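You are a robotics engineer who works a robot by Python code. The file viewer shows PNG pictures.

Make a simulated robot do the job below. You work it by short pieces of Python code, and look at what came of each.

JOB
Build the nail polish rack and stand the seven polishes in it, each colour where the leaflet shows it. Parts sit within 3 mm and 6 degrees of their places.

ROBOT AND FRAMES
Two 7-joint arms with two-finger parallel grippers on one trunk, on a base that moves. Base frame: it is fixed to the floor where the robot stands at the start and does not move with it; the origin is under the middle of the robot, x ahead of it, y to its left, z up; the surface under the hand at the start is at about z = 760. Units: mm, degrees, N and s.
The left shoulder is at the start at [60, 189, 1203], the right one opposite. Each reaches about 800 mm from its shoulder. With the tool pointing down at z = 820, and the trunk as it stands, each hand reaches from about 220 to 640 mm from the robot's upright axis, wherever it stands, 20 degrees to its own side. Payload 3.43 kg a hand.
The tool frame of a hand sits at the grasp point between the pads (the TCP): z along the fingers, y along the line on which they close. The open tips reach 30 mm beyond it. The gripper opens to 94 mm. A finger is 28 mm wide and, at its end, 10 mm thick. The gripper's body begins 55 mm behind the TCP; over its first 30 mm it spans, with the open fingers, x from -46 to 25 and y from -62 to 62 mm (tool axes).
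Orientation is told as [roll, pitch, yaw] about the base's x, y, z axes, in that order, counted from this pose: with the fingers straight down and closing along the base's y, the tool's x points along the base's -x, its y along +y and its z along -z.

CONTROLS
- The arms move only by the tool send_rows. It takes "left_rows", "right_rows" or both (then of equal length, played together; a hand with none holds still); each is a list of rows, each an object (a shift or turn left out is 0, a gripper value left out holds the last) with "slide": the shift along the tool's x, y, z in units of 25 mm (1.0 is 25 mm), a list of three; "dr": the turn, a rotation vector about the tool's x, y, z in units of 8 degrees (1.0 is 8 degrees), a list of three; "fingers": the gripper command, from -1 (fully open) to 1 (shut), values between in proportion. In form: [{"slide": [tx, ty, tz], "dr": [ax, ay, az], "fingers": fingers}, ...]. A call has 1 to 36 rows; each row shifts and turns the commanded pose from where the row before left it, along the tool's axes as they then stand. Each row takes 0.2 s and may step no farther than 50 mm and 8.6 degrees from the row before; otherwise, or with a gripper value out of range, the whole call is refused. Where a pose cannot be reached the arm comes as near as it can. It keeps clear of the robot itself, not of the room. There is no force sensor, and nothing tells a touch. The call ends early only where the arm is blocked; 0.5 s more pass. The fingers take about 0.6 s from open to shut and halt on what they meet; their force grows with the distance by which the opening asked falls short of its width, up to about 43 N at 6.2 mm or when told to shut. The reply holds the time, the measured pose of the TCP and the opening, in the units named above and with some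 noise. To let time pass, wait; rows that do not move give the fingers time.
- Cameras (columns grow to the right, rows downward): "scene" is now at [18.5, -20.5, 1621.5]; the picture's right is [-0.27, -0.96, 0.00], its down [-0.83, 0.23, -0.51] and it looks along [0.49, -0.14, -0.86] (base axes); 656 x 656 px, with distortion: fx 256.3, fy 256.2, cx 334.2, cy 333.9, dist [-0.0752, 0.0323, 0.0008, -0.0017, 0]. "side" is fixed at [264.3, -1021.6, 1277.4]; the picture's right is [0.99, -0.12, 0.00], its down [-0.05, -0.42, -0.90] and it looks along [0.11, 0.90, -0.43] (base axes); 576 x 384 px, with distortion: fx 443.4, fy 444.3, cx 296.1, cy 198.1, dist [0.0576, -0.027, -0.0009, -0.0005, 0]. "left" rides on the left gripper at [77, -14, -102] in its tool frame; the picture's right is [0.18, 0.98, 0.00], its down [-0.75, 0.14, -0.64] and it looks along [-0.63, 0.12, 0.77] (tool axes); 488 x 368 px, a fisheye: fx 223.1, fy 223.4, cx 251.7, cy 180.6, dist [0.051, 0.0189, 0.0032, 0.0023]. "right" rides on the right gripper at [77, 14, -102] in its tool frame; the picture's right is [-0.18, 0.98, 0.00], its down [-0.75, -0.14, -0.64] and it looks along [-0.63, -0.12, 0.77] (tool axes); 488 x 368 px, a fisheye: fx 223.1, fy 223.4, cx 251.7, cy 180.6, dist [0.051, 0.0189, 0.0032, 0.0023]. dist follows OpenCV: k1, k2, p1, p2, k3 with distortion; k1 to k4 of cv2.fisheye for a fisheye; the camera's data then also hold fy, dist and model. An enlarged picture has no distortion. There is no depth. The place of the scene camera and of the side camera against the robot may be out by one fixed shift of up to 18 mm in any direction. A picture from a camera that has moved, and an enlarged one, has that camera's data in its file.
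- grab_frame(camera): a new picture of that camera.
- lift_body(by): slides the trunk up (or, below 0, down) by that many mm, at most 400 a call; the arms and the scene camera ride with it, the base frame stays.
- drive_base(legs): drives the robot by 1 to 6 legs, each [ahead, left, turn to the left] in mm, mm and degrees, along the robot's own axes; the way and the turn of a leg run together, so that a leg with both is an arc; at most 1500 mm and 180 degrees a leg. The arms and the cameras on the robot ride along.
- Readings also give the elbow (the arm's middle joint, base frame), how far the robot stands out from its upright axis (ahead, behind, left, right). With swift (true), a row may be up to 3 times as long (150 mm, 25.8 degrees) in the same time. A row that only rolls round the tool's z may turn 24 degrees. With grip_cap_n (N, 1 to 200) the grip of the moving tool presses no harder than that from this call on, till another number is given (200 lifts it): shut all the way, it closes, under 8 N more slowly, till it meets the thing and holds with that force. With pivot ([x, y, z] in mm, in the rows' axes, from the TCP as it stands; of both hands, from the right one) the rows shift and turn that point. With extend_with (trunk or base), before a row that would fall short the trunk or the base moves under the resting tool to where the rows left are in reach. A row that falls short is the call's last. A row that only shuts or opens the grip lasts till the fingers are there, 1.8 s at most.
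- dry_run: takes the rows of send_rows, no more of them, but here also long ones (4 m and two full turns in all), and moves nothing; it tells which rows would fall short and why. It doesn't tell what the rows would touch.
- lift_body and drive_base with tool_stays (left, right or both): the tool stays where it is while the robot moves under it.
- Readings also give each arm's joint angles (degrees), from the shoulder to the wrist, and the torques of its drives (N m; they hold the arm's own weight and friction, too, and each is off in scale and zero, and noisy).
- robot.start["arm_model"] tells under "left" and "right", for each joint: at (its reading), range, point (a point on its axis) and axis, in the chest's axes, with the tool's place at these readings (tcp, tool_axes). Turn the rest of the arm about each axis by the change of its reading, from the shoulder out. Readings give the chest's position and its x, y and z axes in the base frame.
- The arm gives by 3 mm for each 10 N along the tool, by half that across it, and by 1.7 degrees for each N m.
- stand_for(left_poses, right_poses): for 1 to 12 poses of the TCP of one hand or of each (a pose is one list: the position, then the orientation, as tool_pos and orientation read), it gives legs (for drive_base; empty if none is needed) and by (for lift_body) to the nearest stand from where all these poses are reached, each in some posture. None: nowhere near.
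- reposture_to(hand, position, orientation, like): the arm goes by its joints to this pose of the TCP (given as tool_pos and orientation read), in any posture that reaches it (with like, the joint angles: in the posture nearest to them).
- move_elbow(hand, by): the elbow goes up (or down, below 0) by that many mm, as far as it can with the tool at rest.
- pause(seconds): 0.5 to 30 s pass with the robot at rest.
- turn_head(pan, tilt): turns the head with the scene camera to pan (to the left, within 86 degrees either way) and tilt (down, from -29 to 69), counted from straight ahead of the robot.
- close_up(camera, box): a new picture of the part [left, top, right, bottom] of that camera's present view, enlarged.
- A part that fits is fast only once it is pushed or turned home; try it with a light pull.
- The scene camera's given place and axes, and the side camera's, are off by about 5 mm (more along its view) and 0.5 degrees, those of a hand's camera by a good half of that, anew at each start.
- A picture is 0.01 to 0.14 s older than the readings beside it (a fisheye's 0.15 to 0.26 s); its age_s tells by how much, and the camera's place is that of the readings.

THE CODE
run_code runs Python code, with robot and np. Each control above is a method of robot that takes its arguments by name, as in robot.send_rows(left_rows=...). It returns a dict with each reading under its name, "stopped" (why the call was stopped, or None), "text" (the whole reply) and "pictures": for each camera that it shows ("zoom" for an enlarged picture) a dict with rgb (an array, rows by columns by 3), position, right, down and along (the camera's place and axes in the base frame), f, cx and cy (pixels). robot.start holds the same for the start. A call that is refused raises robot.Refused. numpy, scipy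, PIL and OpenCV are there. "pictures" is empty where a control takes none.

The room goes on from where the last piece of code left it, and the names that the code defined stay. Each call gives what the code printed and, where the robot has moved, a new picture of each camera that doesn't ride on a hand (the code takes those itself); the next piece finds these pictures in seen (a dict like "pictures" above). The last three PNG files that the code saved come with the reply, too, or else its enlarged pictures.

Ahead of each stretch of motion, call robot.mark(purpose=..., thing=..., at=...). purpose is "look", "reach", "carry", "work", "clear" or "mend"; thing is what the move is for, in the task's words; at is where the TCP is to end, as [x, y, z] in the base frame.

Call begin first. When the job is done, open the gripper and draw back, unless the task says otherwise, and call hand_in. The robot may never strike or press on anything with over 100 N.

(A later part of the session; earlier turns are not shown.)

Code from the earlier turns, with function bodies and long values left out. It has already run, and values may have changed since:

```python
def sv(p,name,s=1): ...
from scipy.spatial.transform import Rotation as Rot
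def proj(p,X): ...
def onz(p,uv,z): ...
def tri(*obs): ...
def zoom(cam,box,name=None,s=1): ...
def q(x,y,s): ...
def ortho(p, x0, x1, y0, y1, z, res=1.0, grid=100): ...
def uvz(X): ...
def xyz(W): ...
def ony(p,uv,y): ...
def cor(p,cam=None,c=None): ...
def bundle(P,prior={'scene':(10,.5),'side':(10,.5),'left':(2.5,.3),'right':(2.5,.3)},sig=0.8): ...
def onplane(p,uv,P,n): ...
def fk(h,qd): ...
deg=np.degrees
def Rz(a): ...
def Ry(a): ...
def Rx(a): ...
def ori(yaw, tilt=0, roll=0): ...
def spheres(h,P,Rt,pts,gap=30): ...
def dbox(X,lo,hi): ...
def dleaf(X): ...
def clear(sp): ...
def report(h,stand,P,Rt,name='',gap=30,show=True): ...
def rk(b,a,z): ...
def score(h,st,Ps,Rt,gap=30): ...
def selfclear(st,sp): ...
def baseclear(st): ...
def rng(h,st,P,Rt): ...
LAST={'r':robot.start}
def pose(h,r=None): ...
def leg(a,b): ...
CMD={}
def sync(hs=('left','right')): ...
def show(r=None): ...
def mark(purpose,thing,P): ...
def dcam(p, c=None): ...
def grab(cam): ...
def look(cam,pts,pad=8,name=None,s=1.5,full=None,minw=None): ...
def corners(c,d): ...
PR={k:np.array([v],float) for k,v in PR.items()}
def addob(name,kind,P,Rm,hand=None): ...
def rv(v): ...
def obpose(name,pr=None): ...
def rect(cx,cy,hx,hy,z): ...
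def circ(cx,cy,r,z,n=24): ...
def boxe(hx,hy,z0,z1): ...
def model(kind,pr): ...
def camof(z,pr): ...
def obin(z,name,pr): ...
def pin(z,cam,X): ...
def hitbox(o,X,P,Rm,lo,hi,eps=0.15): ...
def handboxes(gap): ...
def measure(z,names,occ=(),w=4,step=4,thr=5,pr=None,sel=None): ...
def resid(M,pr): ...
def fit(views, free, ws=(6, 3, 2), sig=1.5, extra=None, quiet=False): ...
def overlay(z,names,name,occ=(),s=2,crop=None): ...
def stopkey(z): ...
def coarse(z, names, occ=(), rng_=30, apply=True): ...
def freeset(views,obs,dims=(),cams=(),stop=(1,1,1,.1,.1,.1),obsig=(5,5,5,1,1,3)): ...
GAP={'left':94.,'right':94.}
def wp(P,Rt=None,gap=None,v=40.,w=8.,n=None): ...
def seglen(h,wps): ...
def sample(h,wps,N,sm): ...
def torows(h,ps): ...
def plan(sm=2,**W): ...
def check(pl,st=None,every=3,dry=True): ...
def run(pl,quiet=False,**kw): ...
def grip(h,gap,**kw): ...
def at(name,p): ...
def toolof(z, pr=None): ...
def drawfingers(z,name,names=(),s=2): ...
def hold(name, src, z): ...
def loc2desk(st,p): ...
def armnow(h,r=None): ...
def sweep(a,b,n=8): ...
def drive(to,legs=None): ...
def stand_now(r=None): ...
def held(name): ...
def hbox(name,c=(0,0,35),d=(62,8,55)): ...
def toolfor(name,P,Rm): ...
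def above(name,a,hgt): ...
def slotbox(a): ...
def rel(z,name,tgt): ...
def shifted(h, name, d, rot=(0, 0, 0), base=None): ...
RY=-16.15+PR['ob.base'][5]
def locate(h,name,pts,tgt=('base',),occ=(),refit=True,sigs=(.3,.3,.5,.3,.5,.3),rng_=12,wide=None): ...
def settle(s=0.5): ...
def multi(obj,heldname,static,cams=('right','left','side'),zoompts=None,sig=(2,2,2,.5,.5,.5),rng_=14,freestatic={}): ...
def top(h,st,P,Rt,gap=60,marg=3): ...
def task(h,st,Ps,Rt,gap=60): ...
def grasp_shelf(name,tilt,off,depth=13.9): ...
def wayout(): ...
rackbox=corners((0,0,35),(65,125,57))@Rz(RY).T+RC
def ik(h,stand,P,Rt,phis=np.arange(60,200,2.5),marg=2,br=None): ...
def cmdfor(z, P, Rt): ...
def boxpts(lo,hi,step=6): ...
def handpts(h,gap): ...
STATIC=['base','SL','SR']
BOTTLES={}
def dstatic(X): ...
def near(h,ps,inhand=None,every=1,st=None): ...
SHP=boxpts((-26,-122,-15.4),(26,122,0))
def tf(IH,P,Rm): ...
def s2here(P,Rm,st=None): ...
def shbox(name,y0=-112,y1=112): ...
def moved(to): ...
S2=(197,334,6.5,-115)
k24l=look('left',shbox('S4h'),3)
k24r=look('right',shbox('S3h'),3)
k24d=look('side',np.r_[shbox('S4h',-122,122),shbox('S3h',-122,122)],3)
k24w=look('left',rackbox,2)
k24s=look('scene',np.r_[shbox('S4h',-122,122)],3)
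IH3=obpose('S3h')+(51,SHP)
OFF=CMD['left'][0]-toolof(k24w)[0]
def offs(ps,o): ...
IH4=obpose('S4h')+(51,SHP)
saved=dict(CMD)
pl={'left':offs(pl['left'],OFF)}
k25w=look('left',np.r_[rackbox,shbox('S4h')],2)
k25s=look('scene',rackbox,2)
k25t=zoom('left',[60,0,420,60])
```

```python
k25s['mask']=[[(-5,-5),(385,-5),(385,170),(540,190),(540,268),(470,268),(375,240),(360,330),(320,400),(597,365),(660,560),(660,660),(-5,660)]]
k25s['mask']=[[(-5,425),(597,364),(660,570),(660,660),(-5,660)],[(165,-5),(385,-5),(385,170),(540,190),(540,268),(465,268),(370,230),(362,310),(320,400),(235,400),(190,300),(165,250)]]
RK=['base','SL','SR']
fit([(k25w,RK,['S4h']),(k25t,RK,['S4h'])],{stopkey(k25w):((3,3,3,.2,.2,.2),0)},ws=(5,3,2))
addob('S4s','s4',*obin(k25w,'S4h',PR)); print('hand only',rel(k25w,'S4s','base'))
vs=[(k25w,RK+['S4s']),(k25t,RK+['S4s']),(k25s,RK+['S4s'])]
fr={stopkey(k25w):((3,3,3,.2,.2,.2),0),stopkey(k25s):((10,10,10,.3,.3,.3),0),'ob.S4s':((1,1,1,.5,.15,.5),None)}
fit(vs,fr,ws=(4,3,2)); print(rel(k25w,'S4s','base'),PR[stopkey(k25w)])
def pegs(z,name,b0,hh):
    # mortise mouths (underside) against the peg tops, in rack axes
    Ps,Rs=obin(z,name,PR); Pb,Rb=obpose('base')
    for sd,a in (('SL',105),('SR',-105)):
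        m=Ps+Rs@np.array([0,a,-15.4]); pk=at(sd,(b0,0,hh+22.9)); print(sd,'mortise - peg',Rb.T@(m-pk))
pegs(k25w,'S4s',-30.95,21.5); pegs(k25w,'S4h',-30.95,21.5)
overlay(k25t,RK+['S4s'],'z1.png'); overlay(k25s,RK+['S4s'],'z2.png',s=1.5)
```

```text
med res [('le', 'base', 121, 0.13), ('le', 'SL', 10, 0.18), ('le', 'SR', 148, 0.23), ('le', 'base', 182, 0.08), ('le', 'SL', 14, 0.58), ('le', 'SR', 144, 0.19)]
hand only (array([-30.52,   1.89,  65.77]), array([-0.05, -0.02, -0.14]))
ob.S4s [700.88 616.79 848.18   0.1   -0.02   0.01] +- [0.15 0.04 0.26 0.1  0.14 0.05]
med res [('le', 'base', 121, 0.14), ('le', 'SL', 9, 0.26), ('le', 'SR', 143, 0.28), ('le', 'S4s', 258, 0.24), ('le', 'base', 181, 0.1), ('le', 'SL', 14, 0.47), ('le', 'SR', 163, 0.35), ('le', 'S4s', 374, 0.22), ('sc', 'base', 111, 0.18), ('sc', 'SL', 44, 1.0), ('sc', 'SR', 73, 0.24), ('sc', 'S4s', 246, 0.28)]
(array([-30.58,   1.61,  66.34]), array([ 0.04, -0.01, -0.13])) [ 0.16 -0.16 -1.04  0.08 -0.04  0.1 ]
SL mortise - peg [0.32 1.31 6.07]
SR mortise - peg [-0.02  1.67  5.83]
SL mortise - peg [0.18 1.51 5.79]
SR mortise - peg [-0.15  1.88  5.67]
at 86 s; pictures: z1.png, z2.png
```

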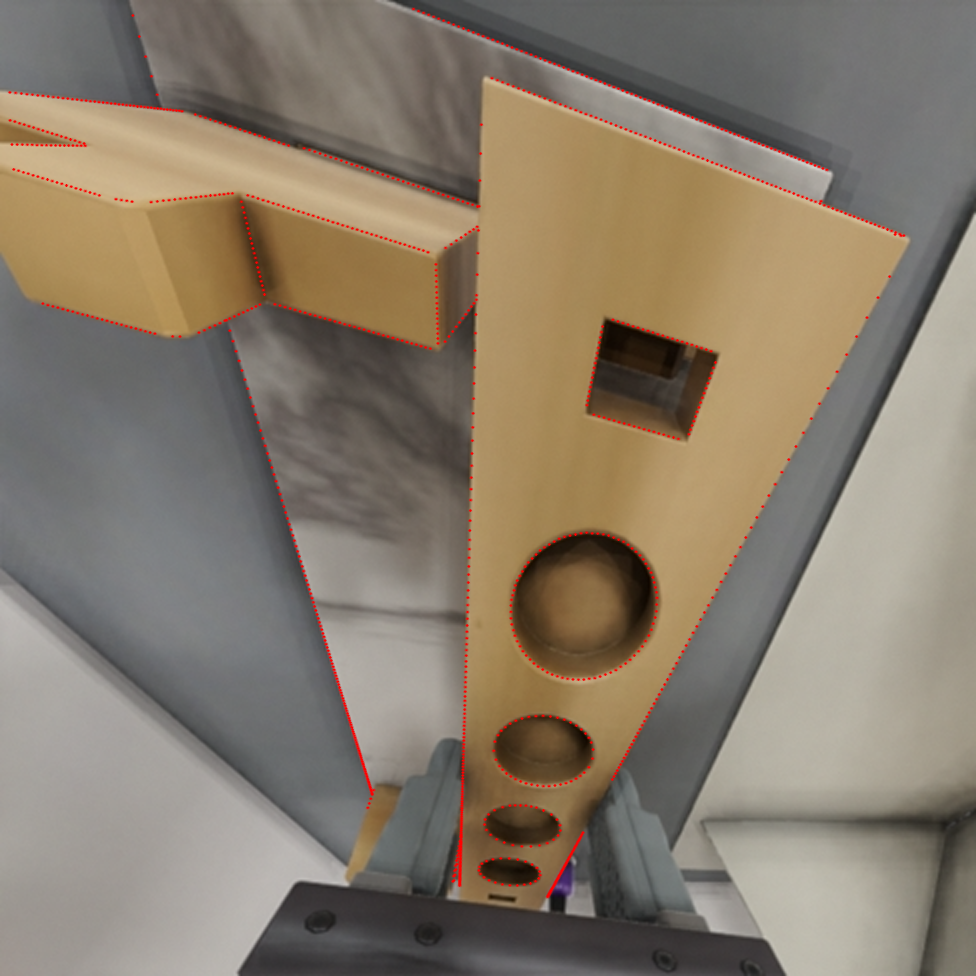

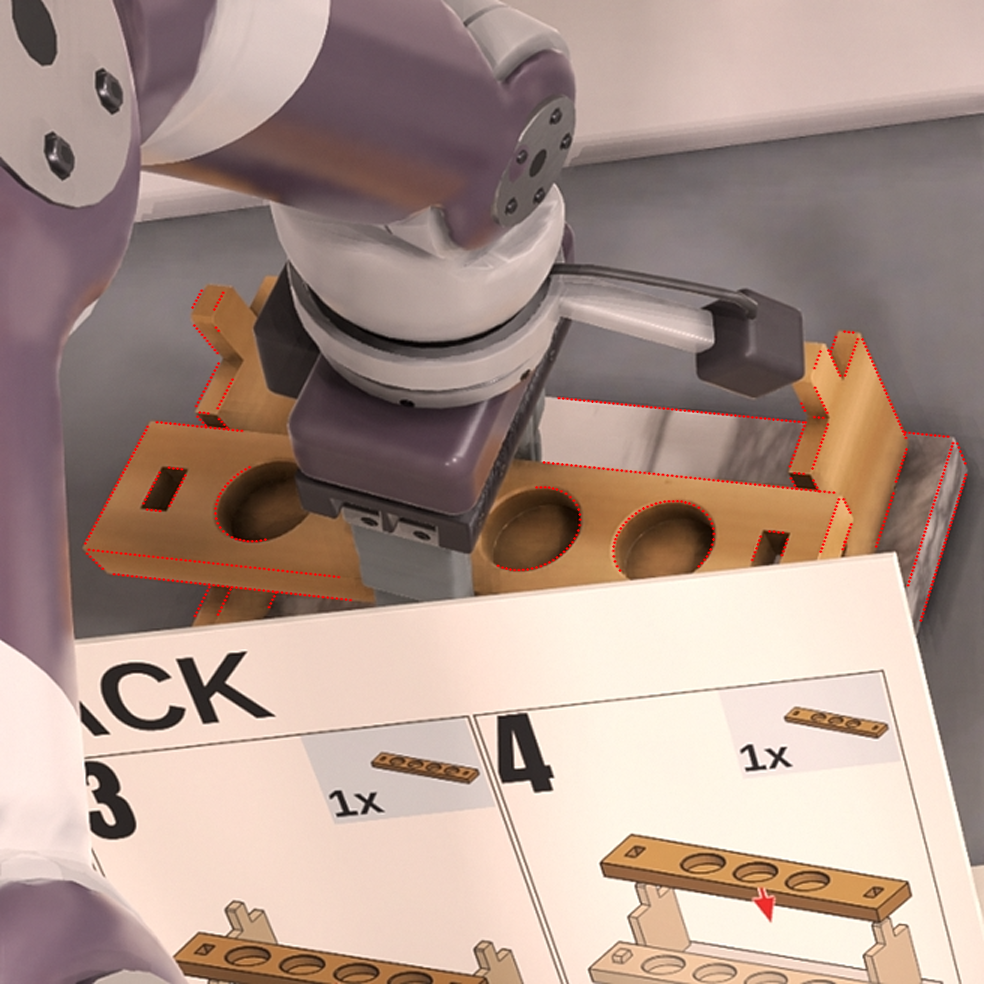

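```python
P1,R1=shifted('left','S4h',(-0.12,-1.58,-3),(0,0,0.08)); P2=P1-[0,0,7]
mark('carry','four-hole shelf',P2)
run(plan(sm=1,left=[wp(P1,R1,n=2),wp(P1-[0,0,1],n=1),wp(P2,v=2.5)]),quiet=True); settle(); show()
def shot(h,box=(60,0,420,60)):
    z=zoom(h,box); z['cam']=h; z['t']=LAST['r']['t']; z['tools']={k:pose(k)+(LAST['r'][k+'_finger_gap'],) for k in ('left','right')}; z['gap']=LAST['r'][h+'_finger_gap']; return z
k26t=shot('left'); k26w=look('left',np.r_[rackbox,shbox('S4h')],2); k26s=look('scene',rackbox,2,'z2.png')
fit([(k26w,RK,['S4h']),(k26t,RK,['S4h'])],{stopkey(k26w):((3,3,3,.2,.2,.2),0)},ws=(8,5,3,2),quiet=True)
fit([(k26w,['S4h']),(k26t,['S4h'])],{'ob.S4h':((.5,.3,.5,.08,1,.08),None)},ws=(4,3,2))
pegs(k26w,'S4h',-30.95,21.5); overlay(k26t,RK+['S4h'],'z1.png')
```

```text
["left joints allow a turn about the tool's z of: [270.0, -70.0]"]
t 88.8 stopped None stand [ 196.4  335.5    6.5 -115. ]
  left [698.9 608.8 859.7] gap 51.7 j [-5.2, 43.8, 14.9, 87.1, -36.6, 33.5, 103.2] phi 145.8  err [-0.6 -0.7 -0.4] rot [-0.01  0.04 -0.2 ]
  right [683.2  21.4 901.4] gap 51.0 j [41.0, 46.8, -2.0, 104.8, -128.0, -47.2, 42.4] phi 149.6  err [-0.2 -0.6 -0.1] rot [-0.04 -0.07 -0.16]
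ob.S4h [ 0.65  1.61 20.06 -0.02  0.06  0.05] +- [0.06 0.08 0.15 0.08 0.12 0.05]
med res [('le', 'S4h', 235, 0.25), ('le', 'S4h', 377, 0.22)]
SL mortise - peg [-1.65 -0.62 -2.34]
SR mortise - peg [-0.7  -0.26 -2.67]
at 89 s; pictures: scene, side, z2.png, z1.png
```

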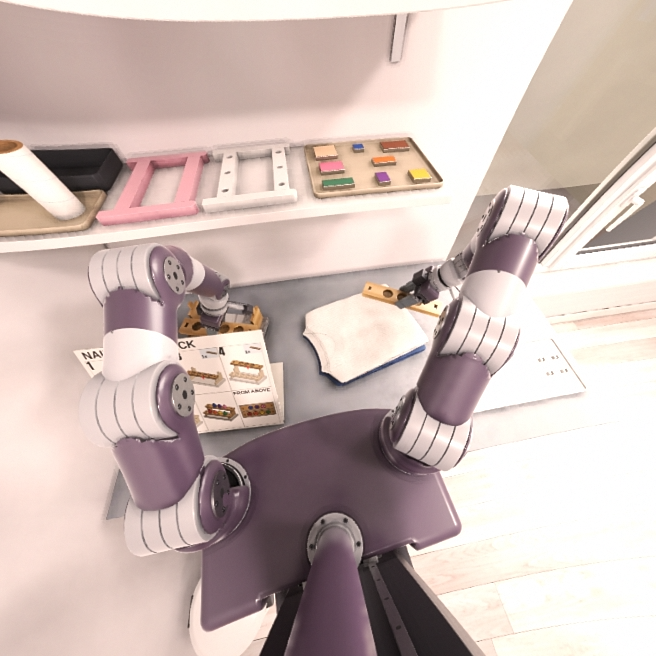

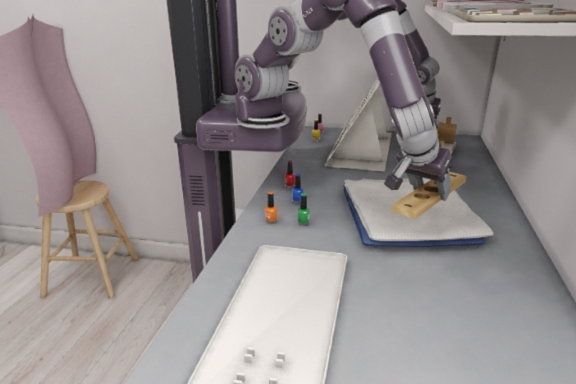

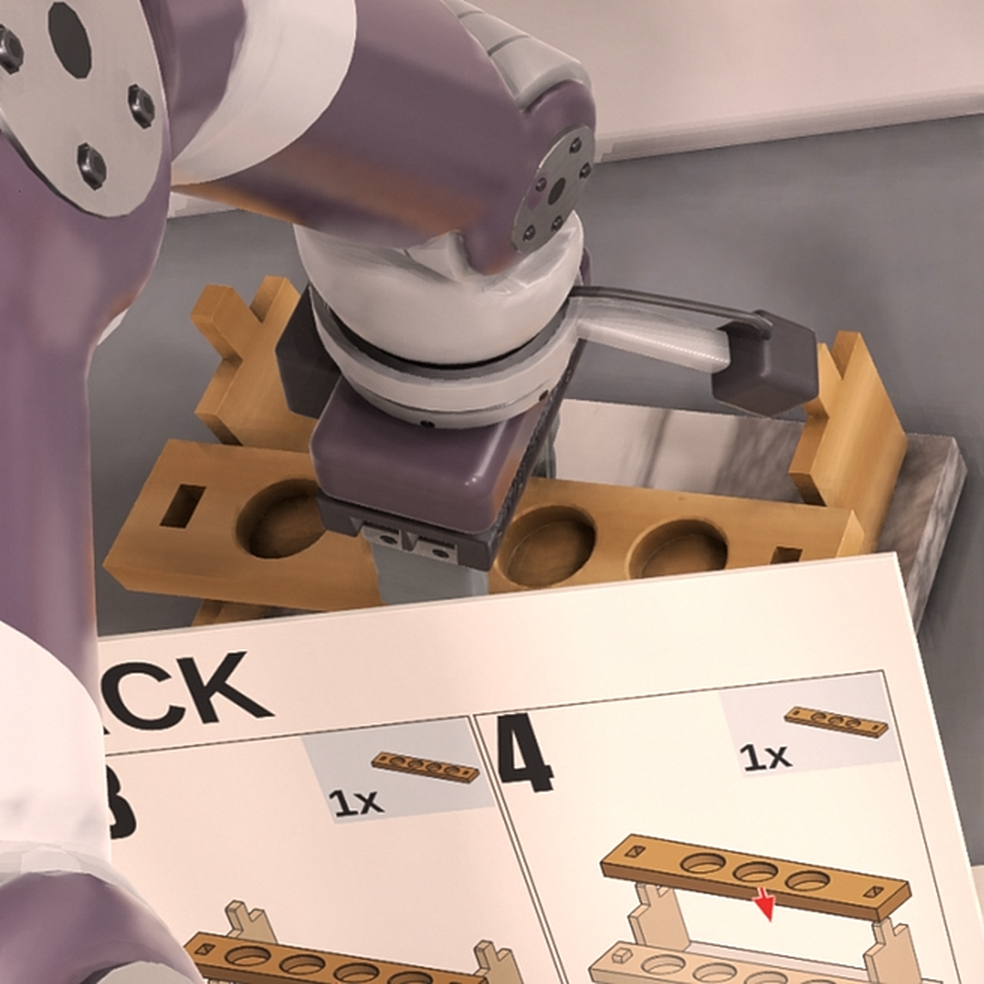

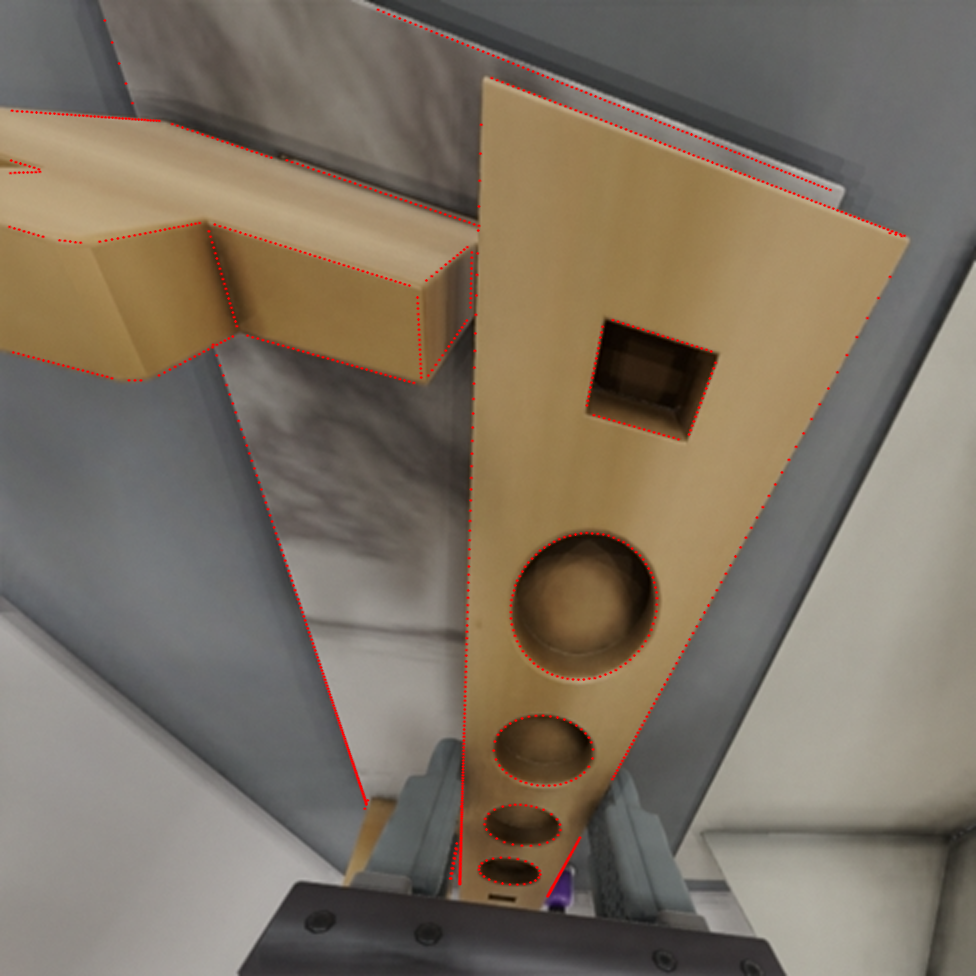

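```python
def expected_stop(z,z0,dP):
    # start this stop's offset from the earlier stop's fitted camera, moved by the commanded shift
    P0,R0=camof(z0,PR); PR[stopkey(z)][:]=0; P1,R1=camof(z,PR)
    PR[stopkey(z)][:]=np.r_[P0+dP-P1,deg(Rot.from_matrix(R0@R1.T).as_rotvec())]
expected_stop(k26w,k25w,Rz(RY)@np.array([-0.12,-1.58,-10])); expected_stop(k26s,k25s,np.zeros(3))
k26s['mask']=[[(-5,425),(597,364),(660,570),(660,660),(-5,660)],[(180,-5),(400,-5),(400,185),(550,200),(550,285),(475,280),(380,240),(375,330),(335,405),(245,405),(203,320),(180,260)]]
fit([(k26w,RK,['S4h']),(k26t,RK,['S4h'])],{stopkey(k26w):((2,2,2,.15,.15,.15),None)},ws=(4,3,2))
pegs(k26w,'S4h',-30.95,21.5)
addob('S4s','s4',*obin(k26w,'S4h',PR))
vs=[(k26w,RK+['S4s']),(k26t,RK+['S4s']),(k26s,RK+['S4s'])]
fr={stopkey(k26w):((1,1,1,.1,.1,.1),None),stopkey(k26s):((2,2,2,.1,.1,.1),None),'ob.S4s':((1,1,1,.5,.15,.5),None)}
fit(vs,fr,ws=(4,3,2)); pegs(k26w,'S4s',-30.95,21.5)
overlay(k26t,RK+['S4s'],'z1.png'); overlay(k26s,RK+['S4s'],'z2.png',s=1.5)
im=k26t['rgb'][140:240,275:375].astype(float); sv(np.clip(255*(im/255)**0.5,0,255).astype(np.uint8),'z3.png',8)
```

```text
med res [('le', 'base', 107, 0.14), ('le', 'SL', 6, 0.29), ('le', 'SR', 139, 0.28), ('le', 'base', 187, 0.09), ('le', 'SL', 11, 0.42), ('le', 'SR', 146, 0.25)]
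SL mortise - peg [ 0.22  0.05 -5.01]
SR mortise - peg [ 0.35  0.41 -4.61]
ob.S4s [700.56 615.56 837.87   0.24  -0.01   0.  ] +- [0.12 0.04 0.21 0.1  0.14 0.05]
med res [('le', 'base', 107, 0.16), ('le', 'SL', 6, 0.27), ('le', 'SR', 139, 0.32), ('le', 'S4s', 231, 0.28), ('le', 'base', 190, 0.11), ('le', 'SL', 11, 0.48), ('le', 'SR', 146, 0.28), ('le', 'S4s', 376, 0.23), ('sc', 'base', 85, 0.24), ('sc', 'SL', 60, 0.47), ('sc', 'SR', 68, 0.24), ('sc', 'S4s', 202, 0.31)]
SL mortise - peg [ 0.1   0.05 -4.14]
SR mortise - peg [ 0.25  0.41 -4.59]
at 89 s; pictures: z1.png, z2.png, z3.png
```

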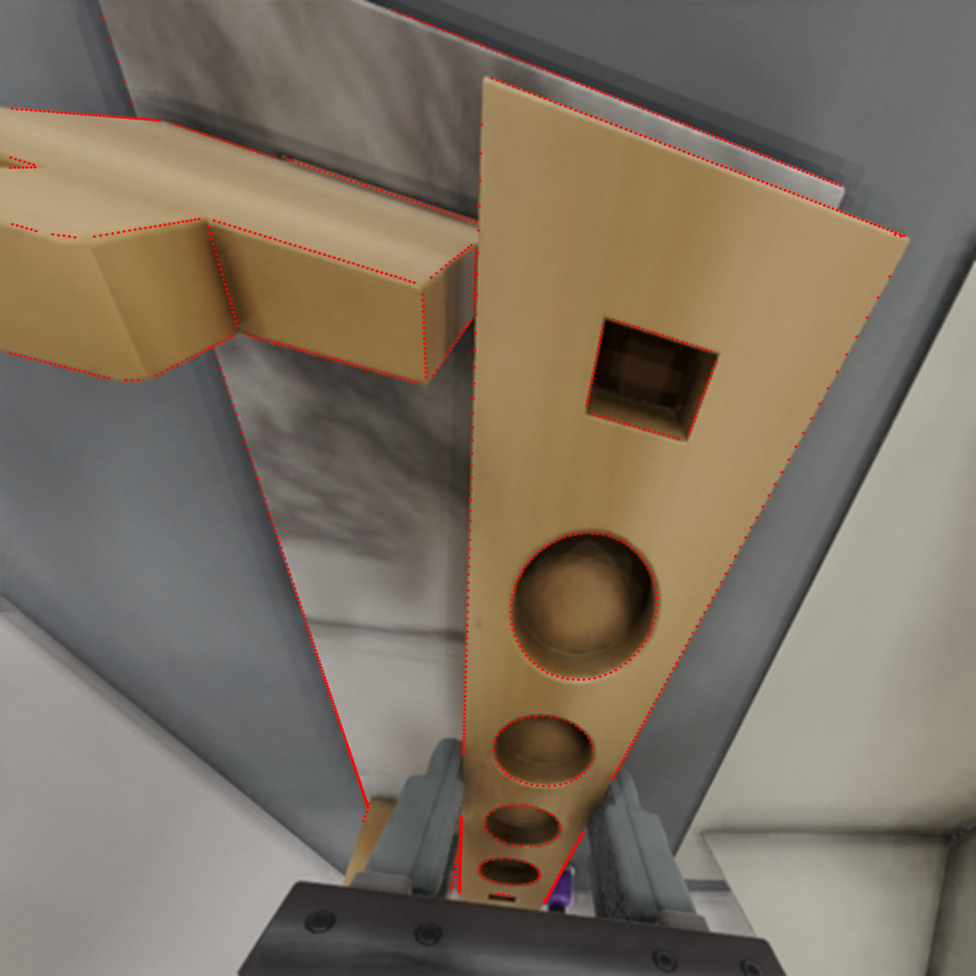

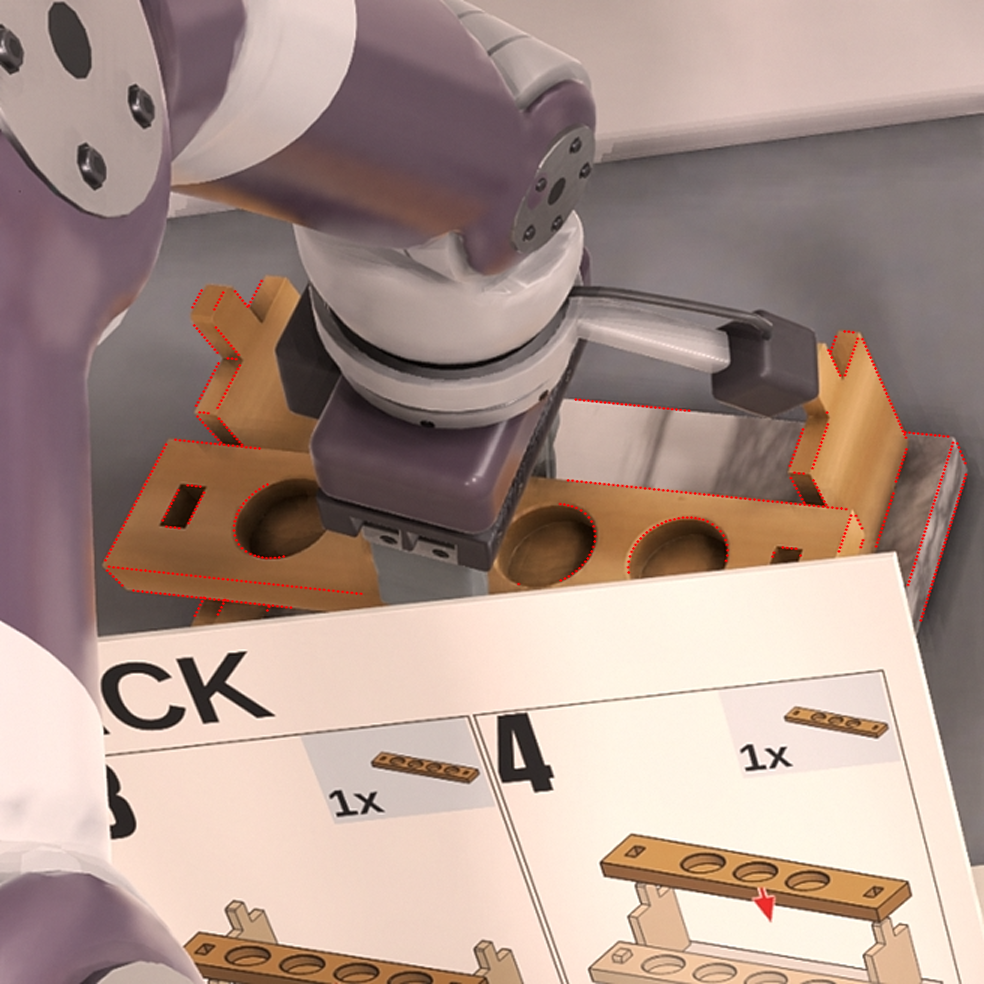

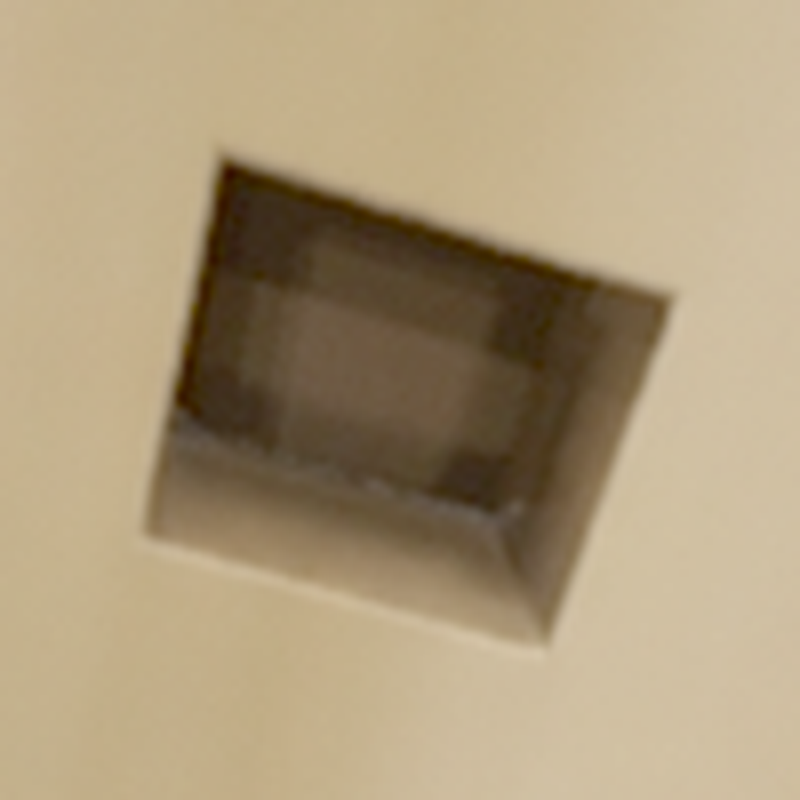

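```python
Ph4=CMD['left'][0]+Rz(RY)@[-0.15,-0.2,-18.5]
mark('work','four-hole shelf',Ph4)
run(plan(sm=1,left=[wp(Ph4,v=4),wp(Ph4-[0,0,3],v=2)]),quiet=True); settle(); show()
k27t=shot('left'); k27w=look('left',np.r_[rackbox,shbox('S4h')],2); k27s=look('scene',rackbox,2,'z2.png')
expected_stop(k27w,k26w,np.array([0,0,-18.5]))
fit([(k27w,RK,['S4h']),(k27t,RK,['S4h'])],{stopkey(k27w):((2,2,2,.15,.15,.15),None)},ws=(4,3,2))
fit([(k27w,['S4h']),(k27t,['S4h'])],{'ob.S4h':((.5,.3,.5,.08,1,.08),None)},ws=(4,3,2))
pegs(k27w,'S4h',-30.95,21.5); overlay(k27t,RK+['S4h'],'z1.png')
```

```text
["left joints allow a turn about the tool's z of: [280.0, -70.0]"]
t 90.9 stopped None stand [ 194.9  336.     6.5 -115.1]
  left [699.8 608.6 840.4] gap 51.7 j [-5.1, 46.0, 16.0, 85.7, -38.1, 31.8, 105.1] phi 147.7  err [ 0.5 -0.8  1.8] rot [-0.28 -0.18 -0.3 ]
  right [683.7  20.3 900.7] gap 51.0 j [41.0, 46.9, -2.0, 104.7, -128.0, -47.2, 42.5] phi 149.6  err [ 0.3 -1.7 -0.8] rot [-0.04 -0.07 -0.16]
med res [('le', 'base', 116, 0.13), ('le', 'SL', 2, 0.75), ('le', 'SR', 187, 0.37), ('le', 'base', 205, 0.12), ('le', 'SL', 2, 0.08), ('le', 'SR', 161, 0.26)]
ob.S4h [ 0.71  1.56 20.09 -0.03 -0.03  0.05] +- [0.06 0.08 0.15 0.08 0.13 0.05]
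med res [('le', 'S4h', 238, 0.25), ('le', 'S4h', 373, 0.32)]
SL mortise - peg [  0.26  -0.39 -23.18]
SR mortise - peg [  0.32  -0.03 -22.72]
at 91 s; pictures: scene, side, z2.png, z1.png
```

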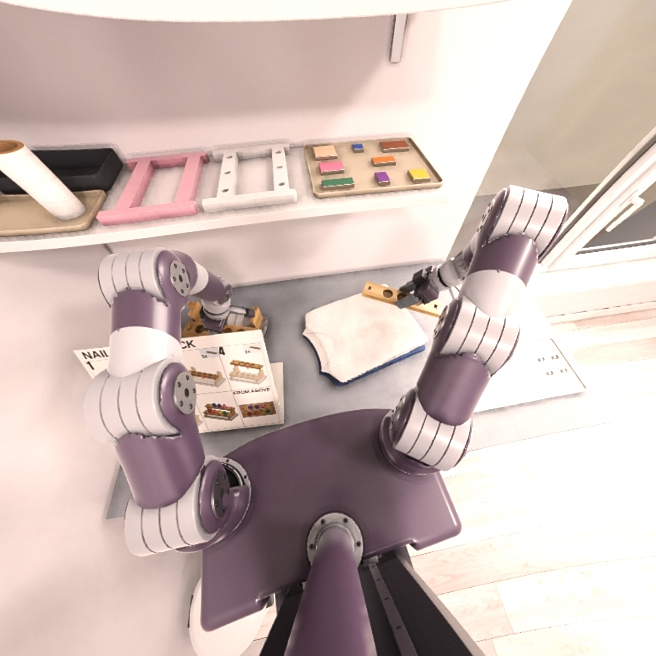

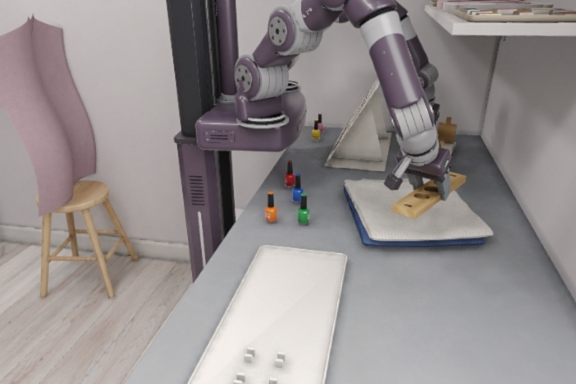

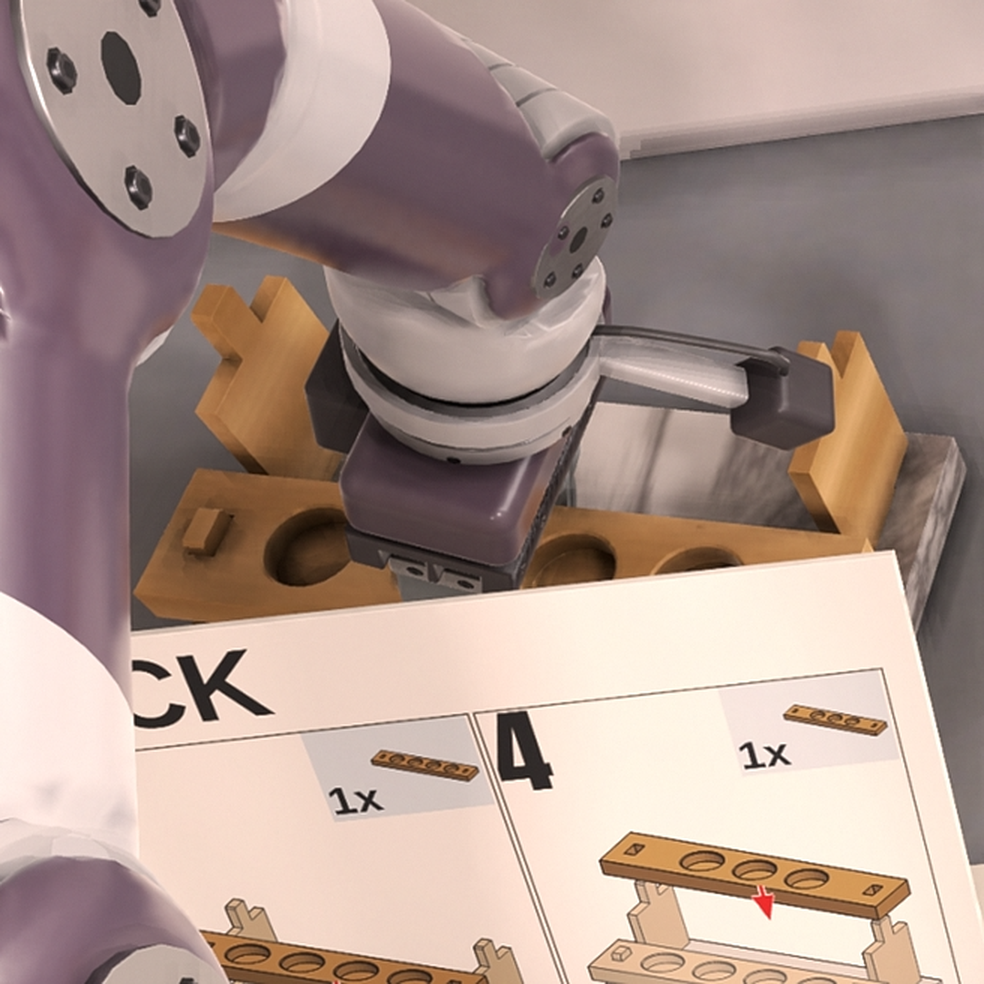

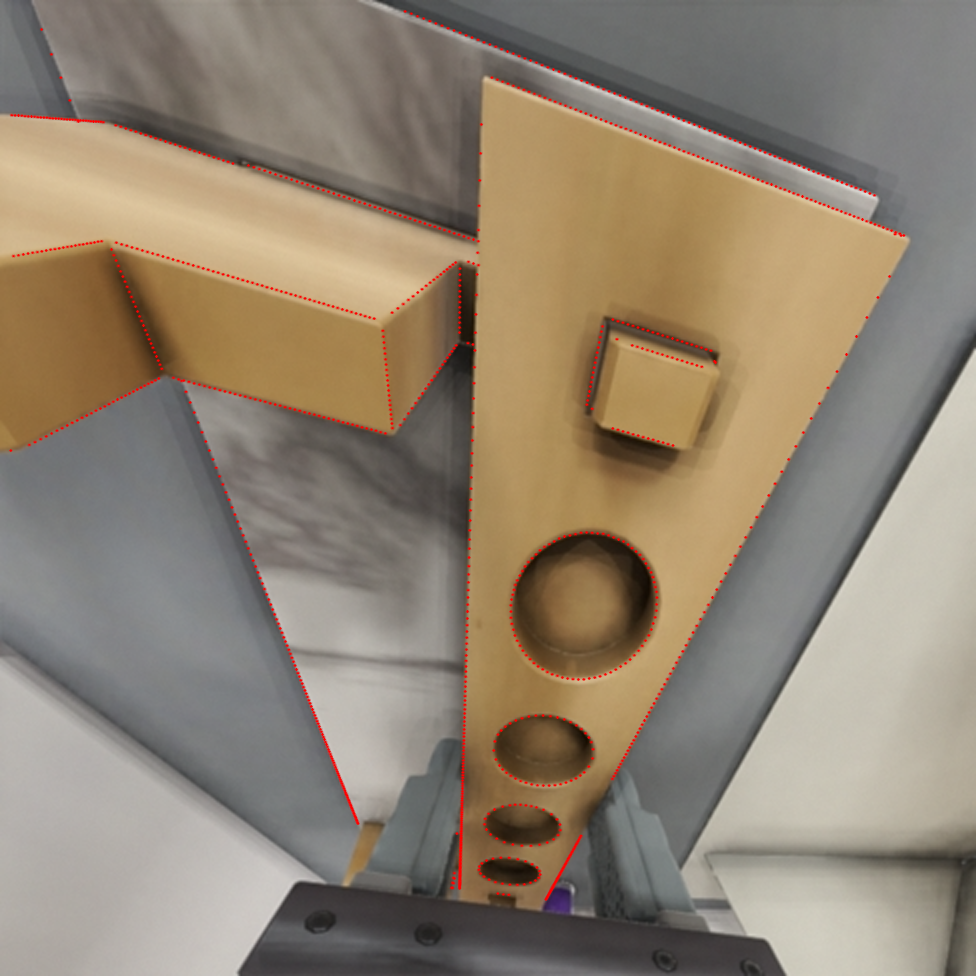

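```python
import inspect
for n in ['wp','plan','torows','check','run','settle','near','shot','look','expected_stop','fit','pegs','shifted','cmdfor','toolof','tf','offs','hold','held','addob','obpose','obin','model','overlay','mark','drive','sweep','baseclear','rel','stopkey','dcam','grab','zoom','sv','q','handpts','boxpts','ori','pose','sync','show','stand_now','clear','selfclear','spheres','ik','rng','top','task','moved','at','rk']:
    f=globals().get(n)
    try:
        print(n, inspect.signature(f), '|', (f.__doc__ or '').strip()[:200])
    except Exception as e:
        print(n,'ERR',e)
print(CMD, GAP)
show()
print(STATIC, BOTTLES)
print(Ph4)
```

```text
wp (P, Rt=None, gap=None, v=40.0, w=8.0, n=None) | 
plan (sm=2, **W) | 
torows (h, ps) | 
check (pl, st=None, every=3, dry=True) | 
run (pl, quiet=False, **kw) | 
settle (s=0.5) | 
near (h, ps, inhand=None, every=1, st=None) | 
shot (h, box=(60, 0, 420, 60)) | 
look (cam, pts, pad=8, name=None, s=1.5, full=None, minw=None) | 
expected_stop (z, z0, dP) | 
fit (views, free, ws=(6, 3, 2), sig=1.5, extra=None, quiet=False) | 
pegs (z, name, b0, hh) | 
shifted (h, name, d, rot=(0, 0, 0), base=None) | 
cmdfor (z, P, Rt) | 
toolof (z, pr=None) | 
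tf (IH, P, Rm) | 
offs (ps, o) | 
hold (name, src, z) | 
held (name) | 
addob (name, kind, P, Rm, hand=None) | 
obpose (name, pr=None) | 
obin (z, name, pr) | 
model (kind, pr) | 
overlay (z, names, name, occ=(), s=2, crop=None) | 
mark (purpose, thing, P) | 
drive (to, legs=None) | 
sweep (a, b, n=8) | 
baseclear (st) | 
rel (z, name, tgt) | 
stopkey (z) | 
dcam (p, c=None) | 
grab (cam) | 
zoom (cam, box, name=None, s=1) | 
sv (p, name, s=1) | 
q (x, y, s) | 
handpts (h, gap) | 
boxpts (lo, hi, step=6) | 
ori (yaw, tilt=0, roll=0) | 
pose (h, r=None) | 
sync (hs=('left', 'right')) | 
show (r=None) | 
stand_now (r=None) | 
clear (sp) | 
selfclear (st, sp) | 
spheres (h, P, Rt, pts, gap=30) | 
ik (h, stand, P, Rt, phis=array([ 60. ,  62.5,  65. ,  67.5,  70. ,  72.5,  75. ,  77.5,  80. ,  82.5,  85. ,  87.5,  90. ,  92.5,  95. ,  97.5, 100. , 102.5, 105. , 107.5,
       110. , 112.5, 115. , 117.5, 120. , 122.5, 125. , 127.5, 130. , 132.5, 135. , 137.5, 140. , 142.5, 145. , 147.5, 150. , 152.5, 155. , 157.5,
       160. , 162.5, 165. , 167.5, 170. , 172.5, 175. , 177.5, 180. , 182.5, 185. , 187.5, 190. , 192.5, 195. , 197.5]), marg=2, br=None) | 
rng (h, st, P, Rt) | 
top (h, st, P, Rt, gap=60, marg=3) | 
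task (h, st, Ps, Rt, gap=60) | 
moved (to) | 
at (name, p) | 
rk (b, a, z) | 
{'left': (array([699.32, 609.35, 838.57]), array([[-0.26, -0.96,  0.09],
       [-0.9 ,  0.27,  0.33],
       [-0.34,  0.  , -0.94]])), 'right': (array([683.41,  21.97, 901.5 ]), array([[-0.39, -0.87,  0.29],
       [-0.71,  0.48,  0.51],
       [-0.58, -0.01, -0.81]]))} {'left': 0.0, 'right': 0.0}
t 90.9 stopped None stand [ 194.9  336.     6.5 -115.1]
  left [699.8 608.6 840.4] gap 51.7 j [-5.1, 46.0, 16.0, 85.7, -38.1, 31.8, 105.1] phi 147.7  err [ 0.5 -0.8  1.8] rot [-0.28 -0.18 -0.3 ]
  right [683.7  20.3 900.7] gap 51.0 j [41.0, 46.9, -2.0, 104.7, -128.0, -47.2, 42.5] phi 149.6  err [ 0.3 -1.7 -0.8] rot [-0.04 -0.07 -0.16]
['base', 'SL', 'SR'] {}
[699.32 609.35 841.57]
at 91 s; pictures: none, as the robot has not moved
```

```python
s=grab('scene'); sv(s,'m1s.png',1.5)
l=grab('left'); sv(l,'m1l.png',2)
r_=grab('right'); sv(r_,'m1r.png',2)
print({k:(v if len(v)>1 else round(float(v[0]),2)) for k,v in PR.items() if not k.startswith('stop')})
print(IH3[:3],IH4[:3])
```

```text
{'W': 119.39, 't': 7.8, 'tw': 79.46, 'td': 14.49, 'hl': 21.48, 'hh': 67.44, 'pc': 30.93, 'pw': 15.68, 'ph': 22.86, 'ch': 1.8, 'SL': 243.83, 'SW': 51.96, 'ST': 15.41, 'mc': 105.0, 'ma': 9.18, 'mb': 16.99, 'hr': 16.39, 'hp': 46.09, 'BL': 250.27, 'BW': 130.02, 'BT': 21.23, 'sc': 105.0, 'sl': 80.65, 'sw': 8.34, 'cam.scene': array([ 3.63, -0.53,  4.29,  0.5 , -0.56,  0.14]), 'cam.side': array([-2.99,  2.16, -9.12, -0.1 ,  0.21, -0.04]), 'cam.left': array([ 3.06, -0.87, -5.97, -0.39, -0.08, -0.07]), 'cam.right': array([-2.56, -1.63,  3.35,  0.04,  0.11,  0.23]), 'ob.A': array([ 428.46, -403.08,  778.74,   -0.12,   -0.07,    0.23]), 'ob.B': array([ 428.62, -453.04,  778.78,   -0.14,    0.12,    0.21]), 'ob.S4': array([ 394.24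, -258.26,  779.39,   -0.29,   -0.28,    0.09]), 'ob.S3': array([ 465.86, -227.18,  779.17,   -0.39,    0.18,   -0.04]), 'ob.B2': array([ 428.76, -453.02,  778.81,    0.27,   -0.05,    0.05]), 'ob.Bh': array([20.53, -1.14, 49.07,  0.  ,  0.  ,  0.  ]), 'ob.A2': array([ 428.39, -403.23,  779.03,    0.73,    0.18,   -0.19]), 'ob.Ah': array([35.44,  1.57, 39.89, -0.04,  0.33,  0.39]), 'ob.base': array([729.79, 606.71, 781.84,   0.02,  -0.  ,  -0.1 ]), 'ob.SL': array([759.42, 707.38, 782.41,  -0.36,   0.15,  -0.11]), 'ob.Bs': array([700.17, 506.49, 791.11,  -0.22,  -0.16,   0.03]), 'ob.S3b': array([ 465.11, -226.3 ,  778.98,    0.12,    0.17,   -0.13]), 'ob.S3h': array([ 1.85, -1.3 , 20.02,  0.18,  0.01, -0.18]), 'ob.SR': array([700.54, 505.79, 782.45,  -0.04,  -0.01,   0.05]), 'ob.S4h': array([ 0.71,  1.56, 20.09, -0.03, -0.03,  0.05]), 'ob.S4s': array([700.56, 615.56, 837.87,   0.24,  -0.01,   0.  ])}
(array([ 1.85, -1.3 , 20.02]), array([[ 0.01, -0.82, -0.58],
       [-1.  , -0.  , -0.01],
       [ 0.  ,  0.58, -0.82]]), 51) (array([ 0.49,  1.72, 20.18]), array([[ 0.  , -0.94, -0.34],
       [-1.  , -0.  ,  0.  ],
       [-0.01,  0.34, -0.94]]), 51)
at 91 s; pictures: m1s.png, m1l.png, m1r.png
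```

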